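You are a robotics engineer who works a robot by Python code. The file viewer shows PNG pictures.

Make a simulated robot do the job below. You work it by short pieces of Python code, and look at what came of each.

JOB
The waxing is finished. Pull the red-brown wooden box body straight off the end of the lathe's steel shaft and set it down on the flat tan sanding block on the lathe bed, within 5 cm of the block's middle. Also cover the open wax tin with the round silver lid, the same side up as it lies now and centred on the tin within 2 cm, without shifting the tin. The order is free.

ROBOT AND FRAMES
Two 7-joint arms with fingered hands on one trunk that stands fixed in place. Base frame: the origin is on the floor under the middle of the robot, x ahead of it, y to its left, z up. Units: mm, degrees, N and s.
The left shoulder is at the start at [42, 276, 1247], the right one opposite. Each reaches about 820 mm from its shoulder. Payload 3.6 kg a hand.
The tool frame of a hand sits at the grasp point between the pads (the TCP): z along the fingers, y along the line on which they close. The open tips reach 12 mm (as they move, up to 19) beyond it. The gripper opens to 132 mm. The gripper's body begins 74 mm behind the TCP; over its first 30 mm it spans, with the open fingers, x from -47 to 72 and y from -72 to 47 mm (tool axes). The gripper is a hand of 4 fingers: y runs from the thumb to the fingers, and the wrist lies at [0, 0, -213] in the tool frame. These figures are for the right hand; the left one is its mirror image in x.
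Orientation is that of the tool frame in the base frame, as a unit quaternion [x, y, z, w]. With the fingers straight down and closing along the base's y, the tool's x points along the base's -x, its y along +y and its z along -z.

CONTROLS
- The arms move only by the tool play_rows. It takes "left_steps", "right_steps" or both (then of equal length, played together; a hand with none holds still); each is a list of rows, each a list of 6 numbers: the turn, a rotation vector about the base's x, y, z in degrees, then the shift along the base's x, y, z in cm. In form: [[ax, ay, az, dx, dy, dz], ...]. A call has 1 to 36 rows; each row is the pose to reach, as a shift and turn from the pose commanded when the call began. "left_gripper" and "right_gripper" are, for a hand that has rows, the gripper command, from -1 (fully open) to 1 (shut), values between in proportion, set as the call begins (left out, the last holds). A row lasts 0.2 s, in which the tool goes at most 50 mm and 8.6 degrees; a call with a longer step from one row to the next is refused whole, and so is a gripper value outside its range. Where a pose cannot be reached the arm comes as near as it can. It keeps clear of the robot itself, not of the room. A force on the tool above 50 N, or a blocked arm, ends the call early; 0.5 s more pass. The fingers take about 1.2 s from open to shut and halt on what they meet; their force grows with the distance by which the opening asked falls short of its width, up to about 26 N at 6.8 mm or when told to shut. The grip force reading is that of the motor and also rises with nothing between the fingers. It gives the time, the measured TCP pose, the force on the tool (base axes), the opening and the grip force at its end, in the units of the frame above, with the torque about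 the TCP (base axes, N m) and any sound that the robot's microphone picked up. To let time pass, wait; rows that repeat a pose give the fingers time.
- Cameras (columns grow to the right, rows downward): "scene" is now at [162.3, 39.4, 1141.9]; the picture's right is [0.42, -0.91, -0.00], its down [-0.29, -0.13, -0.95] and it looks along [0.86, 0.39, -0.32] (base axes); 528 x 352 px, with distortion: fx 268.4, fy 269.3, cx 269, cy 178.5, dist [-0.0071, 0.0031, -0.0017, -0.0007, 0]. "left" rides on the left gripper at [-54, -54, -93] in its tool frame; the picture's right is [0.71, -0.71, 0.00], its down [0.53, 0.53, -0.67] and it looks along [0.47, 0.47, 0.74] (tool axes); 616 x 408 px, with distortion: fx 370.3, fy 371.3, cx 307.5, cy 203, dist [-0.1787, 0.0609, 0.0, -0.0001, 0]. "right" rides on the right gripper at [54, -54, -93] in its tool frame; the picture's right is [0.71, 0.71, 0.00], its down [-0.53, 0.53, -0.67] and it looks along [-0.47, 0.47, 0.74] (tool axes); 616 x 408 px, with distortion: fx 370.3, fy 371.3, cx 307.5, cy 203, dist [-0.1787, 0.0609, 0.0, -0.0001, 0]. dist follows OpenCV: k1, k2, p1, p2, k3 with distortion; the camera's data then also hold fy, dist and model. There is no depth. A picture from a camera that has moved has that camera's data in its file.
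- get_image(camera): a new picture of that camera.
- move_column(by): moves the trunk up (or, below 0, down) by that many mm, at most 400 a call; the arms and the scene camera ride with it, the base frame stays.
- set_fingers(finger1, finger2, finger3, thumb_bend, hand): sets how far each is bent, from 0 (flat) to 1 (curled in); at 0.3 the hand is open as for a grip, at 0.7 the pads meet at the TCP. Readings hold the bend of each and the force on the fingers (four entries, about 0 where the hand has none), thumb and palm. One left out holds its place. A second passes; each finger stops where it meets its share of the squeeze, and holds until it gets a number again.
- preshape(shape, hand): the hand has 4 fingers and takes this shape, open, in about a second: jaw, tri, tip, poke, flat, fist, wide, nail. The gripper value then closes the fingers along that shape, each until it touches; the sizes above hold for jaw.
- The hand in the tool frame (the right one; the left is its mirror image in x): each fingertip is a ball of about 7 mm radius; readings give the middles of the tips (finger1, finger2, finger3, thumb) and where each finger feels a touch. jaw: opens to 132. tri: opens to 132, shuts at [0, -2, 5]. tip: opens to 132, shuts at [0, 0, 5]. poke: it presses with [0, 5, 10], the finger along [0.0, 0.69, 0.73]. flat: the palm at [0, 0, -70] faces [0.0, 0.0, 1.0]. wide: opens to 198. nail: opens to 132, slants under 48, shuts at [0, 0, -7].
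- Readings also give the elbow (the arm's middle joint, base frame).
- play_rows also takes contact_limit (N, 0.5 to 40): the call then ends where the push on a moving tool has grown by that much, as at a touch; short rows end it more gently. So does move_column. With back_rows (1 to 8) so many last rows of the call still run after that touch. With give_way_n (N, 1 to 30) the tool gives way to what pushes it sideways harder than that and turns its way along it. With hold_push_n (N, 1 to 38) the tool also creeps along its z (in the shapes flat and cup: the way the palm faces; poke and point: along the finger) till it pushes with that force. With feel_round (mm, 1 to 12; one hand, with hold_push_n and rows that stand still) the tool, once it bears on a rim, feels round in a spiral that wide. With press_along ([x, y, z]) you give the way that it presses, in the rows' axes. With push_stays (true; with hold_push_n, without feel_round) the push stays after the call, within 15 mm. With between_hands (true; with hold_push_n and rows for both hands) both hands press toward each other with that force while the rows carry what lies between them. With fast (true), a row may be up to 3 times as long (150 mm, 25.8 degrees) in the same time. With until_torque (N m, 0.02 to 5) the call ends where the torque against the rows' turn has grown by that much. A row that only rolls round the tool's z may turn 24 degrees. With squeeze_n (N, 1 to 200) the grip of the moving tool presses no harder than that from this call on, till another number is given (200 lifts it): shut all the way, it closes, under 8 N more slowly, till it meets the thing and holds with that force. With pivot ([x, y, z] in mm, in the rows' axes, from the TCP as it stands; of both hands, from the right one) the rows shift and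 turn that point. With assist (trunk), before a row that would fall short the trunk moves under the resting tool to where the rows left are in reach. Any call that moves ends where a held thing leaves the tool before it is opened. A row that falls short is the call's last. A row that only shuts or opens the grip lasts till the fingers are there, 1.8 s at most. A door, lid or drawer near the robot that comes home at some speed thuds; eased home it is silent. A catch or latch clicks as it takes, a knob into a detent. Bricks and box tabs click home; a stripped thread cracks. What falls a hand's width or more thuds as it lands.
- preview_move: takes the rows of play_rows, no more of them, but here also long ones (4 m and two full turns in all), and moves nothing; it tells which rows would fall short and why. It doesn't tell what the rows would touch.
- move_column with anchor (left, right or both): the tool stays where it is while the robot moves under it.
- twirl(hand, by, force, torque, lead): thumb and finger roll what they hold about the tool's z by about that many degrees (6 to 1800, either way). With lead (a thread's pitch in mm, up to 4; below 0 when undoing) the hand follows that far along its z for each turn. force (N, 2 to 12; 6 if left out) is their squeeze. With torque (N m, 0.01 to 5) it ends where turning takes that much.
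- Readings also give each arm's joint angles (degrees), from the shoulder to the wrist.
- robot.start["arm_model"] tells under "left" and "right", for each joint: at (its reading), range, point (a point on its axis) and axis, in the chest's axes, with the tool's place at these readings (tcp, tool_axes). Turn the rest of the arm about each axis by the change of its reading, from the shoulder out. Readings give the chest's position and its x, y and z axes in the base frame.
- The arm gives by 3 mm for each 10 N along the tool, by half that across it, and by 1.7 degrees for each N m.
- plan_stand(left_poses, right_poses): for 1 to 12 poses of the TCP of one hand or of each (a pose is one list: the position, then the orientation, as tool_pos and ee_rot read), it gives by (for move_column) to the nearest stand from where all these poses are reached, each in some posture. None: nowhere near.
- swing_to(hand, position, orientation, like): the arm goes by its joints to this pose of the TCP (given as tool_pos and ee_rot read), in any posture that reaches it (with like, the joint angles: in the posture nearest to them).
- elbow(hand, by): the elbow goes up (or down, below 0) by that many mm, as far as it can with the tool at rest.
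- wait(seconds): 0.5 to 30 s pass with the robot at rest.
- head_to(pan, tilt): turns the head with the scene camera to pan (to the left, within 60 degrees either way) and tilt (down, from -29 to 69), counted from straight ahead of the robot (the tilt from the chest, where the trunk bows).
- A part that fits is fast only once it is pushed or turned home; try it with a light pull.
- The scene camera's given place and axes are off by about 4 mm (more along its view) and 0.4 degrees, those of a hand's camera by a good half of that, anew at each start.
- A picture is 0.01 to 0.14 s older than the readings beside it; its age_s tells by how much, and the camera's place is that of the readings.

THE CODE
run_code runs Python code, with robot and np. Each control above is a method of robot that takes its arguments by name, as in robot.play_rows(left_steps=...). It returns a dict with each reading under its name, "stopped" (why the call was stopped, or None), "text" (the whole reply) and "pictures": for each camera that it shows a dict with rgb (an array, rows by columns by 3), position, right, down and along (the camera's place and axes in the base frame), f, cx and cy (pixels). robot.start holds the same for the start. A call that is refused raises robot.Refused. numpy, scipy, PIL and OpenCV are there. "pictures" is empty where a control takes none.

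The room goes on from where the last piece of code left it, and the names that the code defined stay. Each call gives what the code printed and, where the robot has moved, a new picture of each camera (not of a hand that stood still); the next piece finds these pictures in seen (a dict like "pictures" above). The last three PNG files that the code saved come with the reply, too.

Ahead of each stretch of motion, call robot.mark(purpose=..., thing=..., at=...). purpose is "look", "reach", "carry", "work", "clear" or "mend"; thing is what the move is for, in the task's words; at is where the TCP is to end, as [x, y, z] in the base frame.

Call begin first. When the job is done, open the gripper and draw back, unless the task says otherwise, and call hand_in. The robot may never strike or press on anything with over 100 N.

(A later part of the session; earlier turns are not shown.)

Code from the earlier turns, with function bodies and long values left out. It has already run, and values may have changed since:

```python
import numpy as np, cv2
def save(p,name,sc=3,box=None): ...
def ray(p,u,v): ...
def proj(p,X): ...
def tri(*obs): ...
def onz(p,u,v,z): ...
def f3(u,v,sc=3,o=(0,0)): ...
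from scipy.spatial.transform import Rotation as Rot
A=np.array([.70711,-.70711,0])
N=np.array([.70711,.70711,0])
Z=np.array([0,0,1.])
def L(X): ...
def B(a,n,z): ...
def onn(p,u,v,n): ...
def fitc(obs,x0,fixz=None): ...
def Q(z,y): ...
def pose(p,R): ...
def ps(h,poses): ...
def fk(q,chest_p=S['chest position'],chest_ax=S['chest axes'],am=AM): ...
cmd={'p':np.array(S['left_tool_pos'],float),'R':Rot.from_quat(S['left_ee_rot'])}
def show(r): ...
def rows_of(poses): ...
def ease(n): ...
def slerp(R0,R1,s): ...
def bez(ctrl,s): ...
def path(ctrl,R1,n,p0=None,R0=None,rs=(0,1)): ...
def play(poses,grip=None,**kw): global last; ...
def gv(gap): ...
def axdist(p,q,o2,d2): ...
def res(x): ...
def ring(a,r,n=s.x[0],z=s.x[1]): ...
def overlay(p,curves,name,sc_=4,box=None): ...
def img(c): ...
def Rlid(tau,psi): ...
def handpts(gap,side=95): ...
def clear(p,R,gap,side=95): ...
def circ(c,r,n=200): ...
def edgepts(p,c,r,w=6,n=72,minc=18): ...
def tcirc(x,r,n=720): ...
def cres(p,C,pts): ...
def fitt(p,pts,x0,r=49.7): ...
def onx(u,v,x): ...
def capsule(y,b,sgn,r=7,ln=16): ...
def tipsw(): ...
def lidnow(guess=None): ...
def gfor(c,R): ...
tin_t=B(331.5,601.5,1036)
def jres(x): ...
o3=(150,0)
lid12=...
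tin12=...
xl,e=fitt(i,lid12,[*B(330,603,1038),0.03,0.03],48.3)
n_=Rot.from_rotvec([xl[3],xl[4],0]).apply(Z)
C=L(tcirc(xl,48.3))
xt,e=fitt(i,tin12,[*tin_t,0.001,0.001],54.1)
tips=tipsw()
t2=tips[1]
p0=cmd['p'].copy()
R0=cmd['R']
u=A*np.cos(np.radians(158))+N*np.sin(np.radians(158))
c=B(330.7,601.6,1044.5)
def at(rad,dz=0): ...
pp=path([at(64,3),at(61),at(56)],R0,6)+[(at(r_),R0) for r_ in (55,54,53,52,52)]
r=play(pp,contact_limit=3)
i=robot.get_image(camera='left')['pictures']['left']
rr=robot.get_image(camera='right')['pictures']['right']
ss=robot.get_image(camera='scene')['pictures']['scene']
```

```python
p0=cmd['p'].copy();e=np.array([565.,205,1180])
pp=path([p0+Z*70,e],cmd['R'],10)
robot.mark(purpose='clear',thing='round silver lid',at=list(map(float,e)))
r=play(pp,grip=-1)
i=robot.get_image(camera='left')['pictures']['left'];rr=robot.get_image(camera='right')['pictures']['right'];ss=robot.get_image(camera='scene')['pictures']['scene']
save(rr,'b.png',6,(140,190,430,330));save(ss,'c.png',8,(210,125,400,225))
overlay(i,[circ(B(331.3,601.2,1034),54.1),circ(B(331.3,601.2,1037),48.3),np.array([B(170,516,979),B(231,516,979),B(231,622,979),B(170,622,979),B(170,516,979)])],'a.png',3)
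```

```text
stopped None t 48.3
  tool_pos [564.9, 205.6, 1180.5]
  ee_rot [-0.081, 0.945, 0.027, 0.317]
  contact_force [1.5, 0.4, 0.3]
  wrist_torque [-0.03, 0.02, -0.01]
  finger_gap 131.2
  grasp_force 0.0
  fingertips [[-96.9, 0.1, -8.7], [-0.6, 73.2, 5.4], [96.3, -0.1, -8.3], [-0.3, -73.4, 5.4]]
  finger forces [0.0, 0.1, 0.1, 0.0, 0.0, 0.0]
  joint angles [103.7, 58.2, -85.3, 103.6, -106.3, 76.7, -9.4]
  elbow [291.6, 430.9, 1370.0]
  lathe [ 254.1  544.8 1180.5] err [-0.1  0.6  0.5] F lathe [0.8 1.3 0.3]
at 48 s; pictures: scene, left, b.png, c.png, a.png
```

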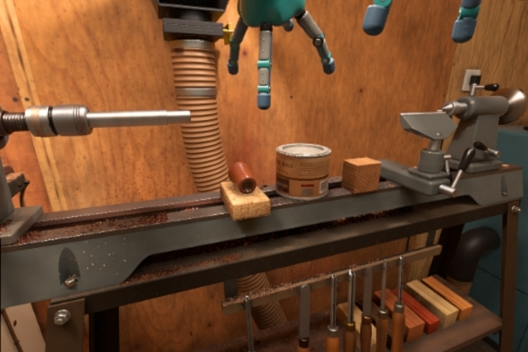

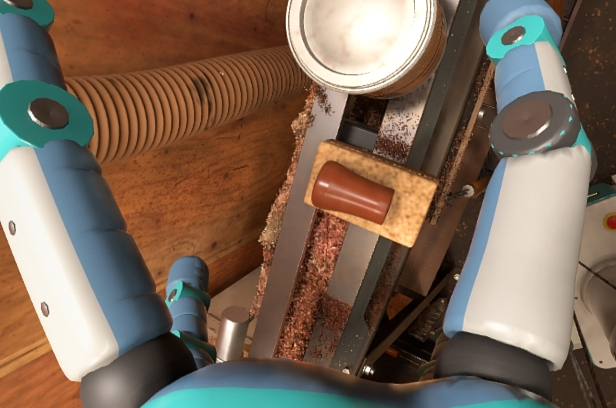

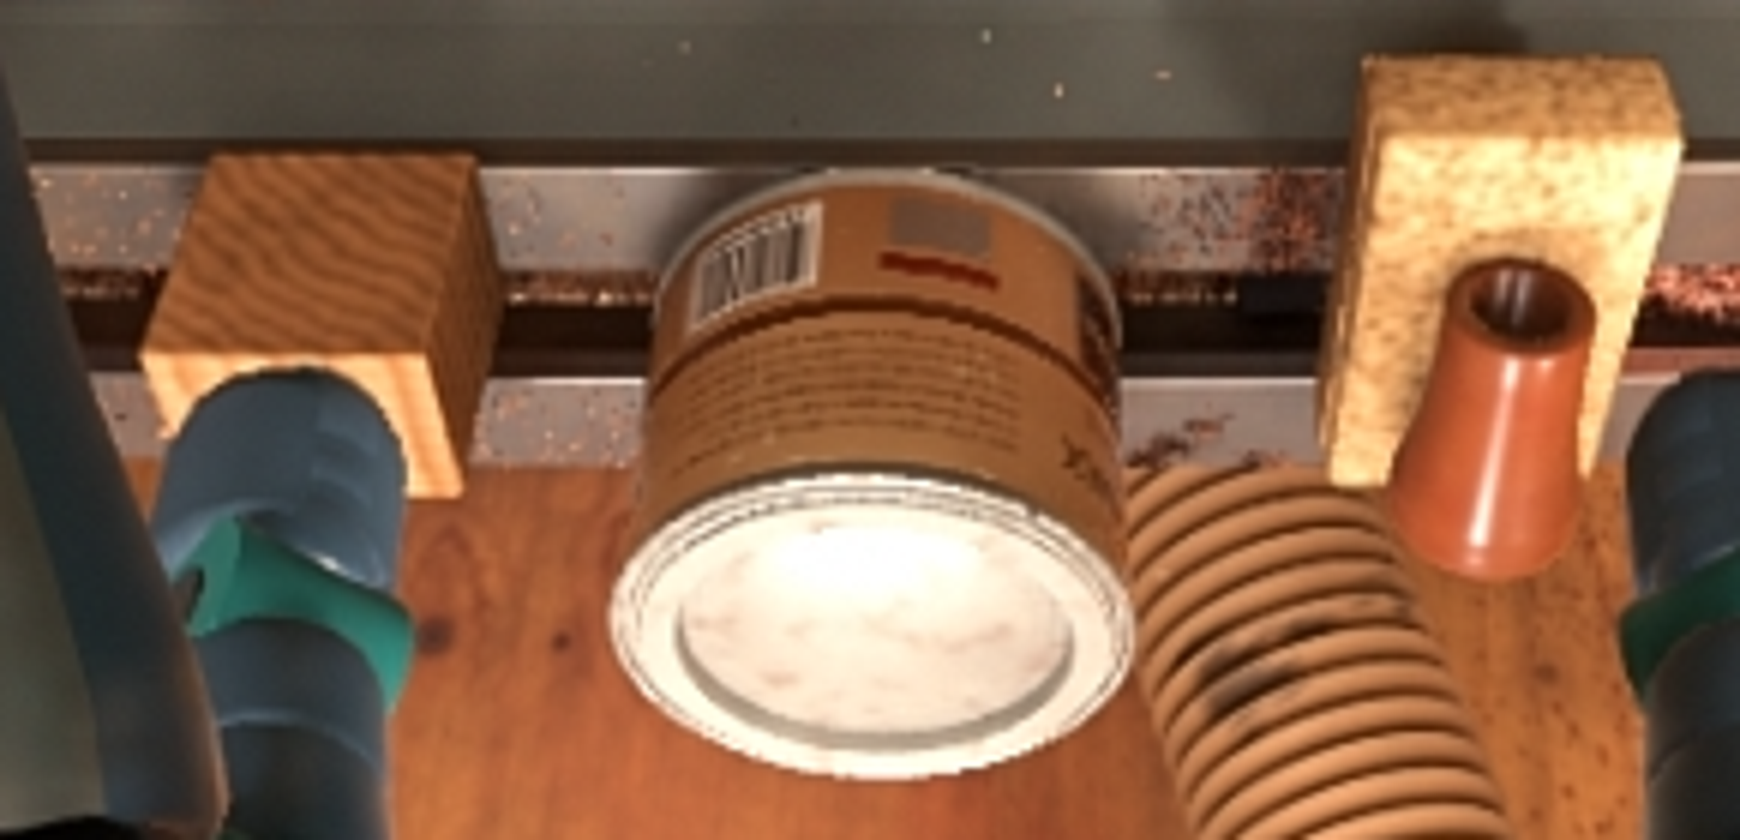

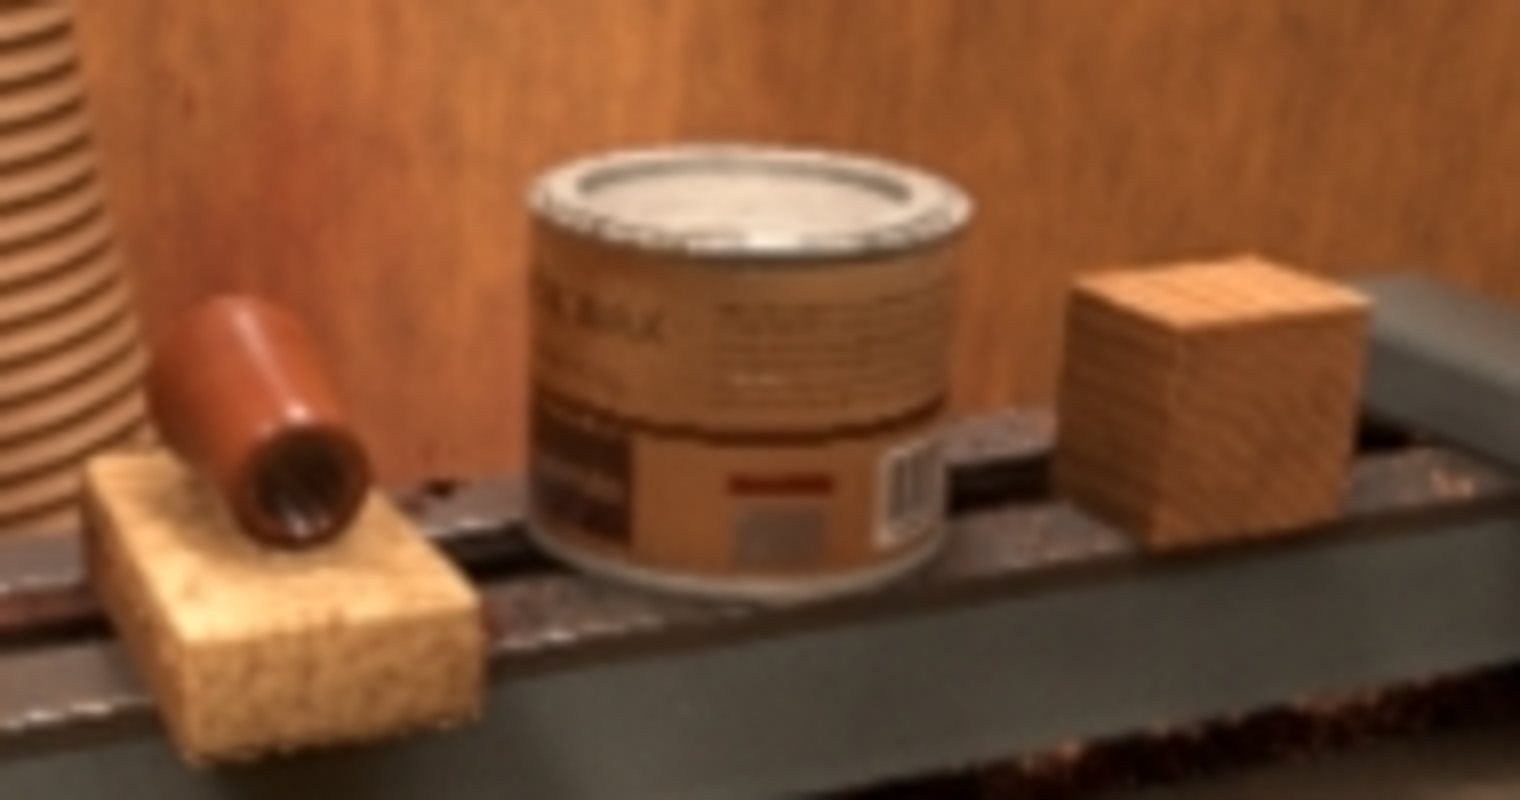

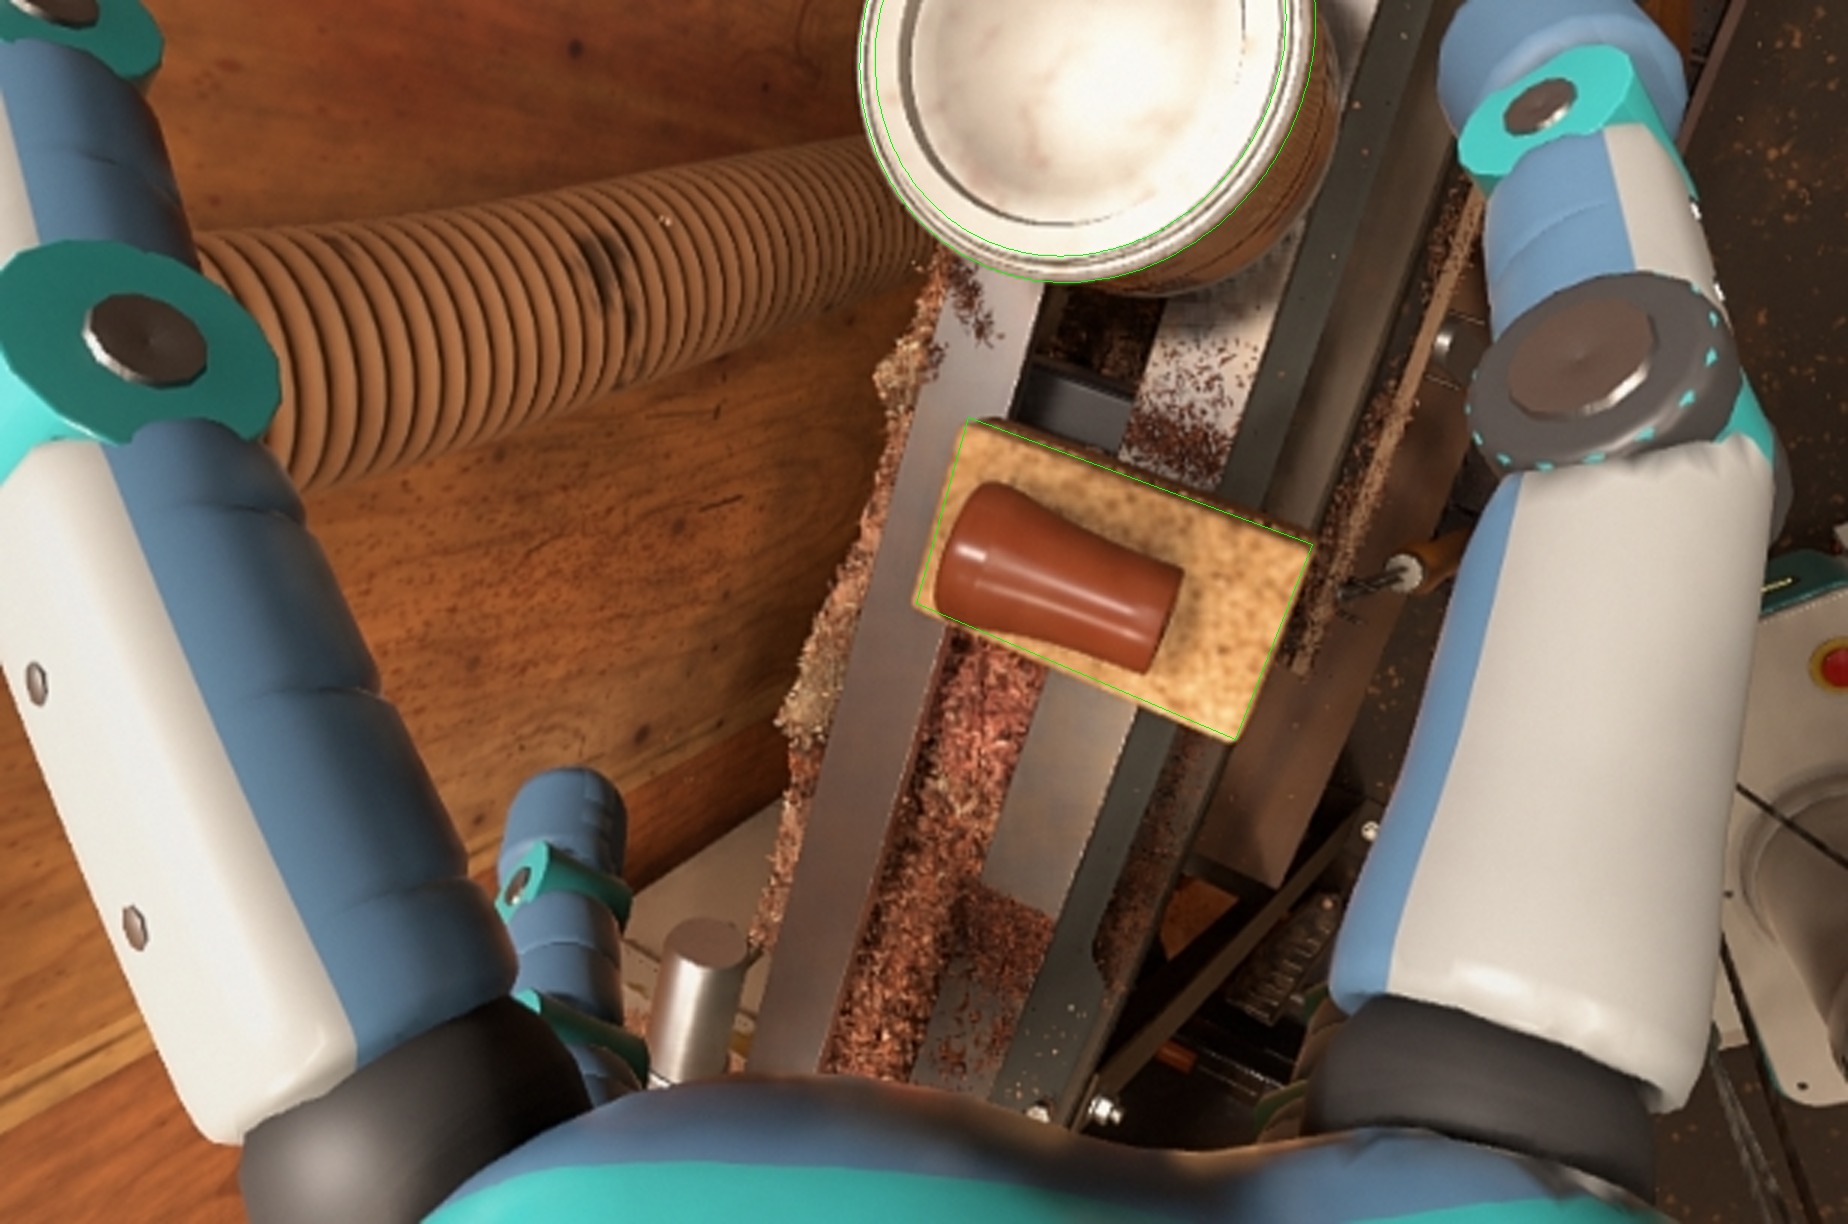

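```python
a=onz(i,*f3(1163,620),994);b=onz(i,*f3(955,545),999);m=L((a+b)/2)
print(L(a),L(b),'box middle',m,'from block middle',np.hypot(m[0]-200.5,m[1]-569))
```

```text
[199.7 545.2 994. ] [198.9 607.6 999. ] box middle [199.3 576.4 996.5] from block middle 7.490031417009803
at 48 s; pictures: none, as the robot has not moved
```

Request:
hand_in()

```text
Handed in.
```

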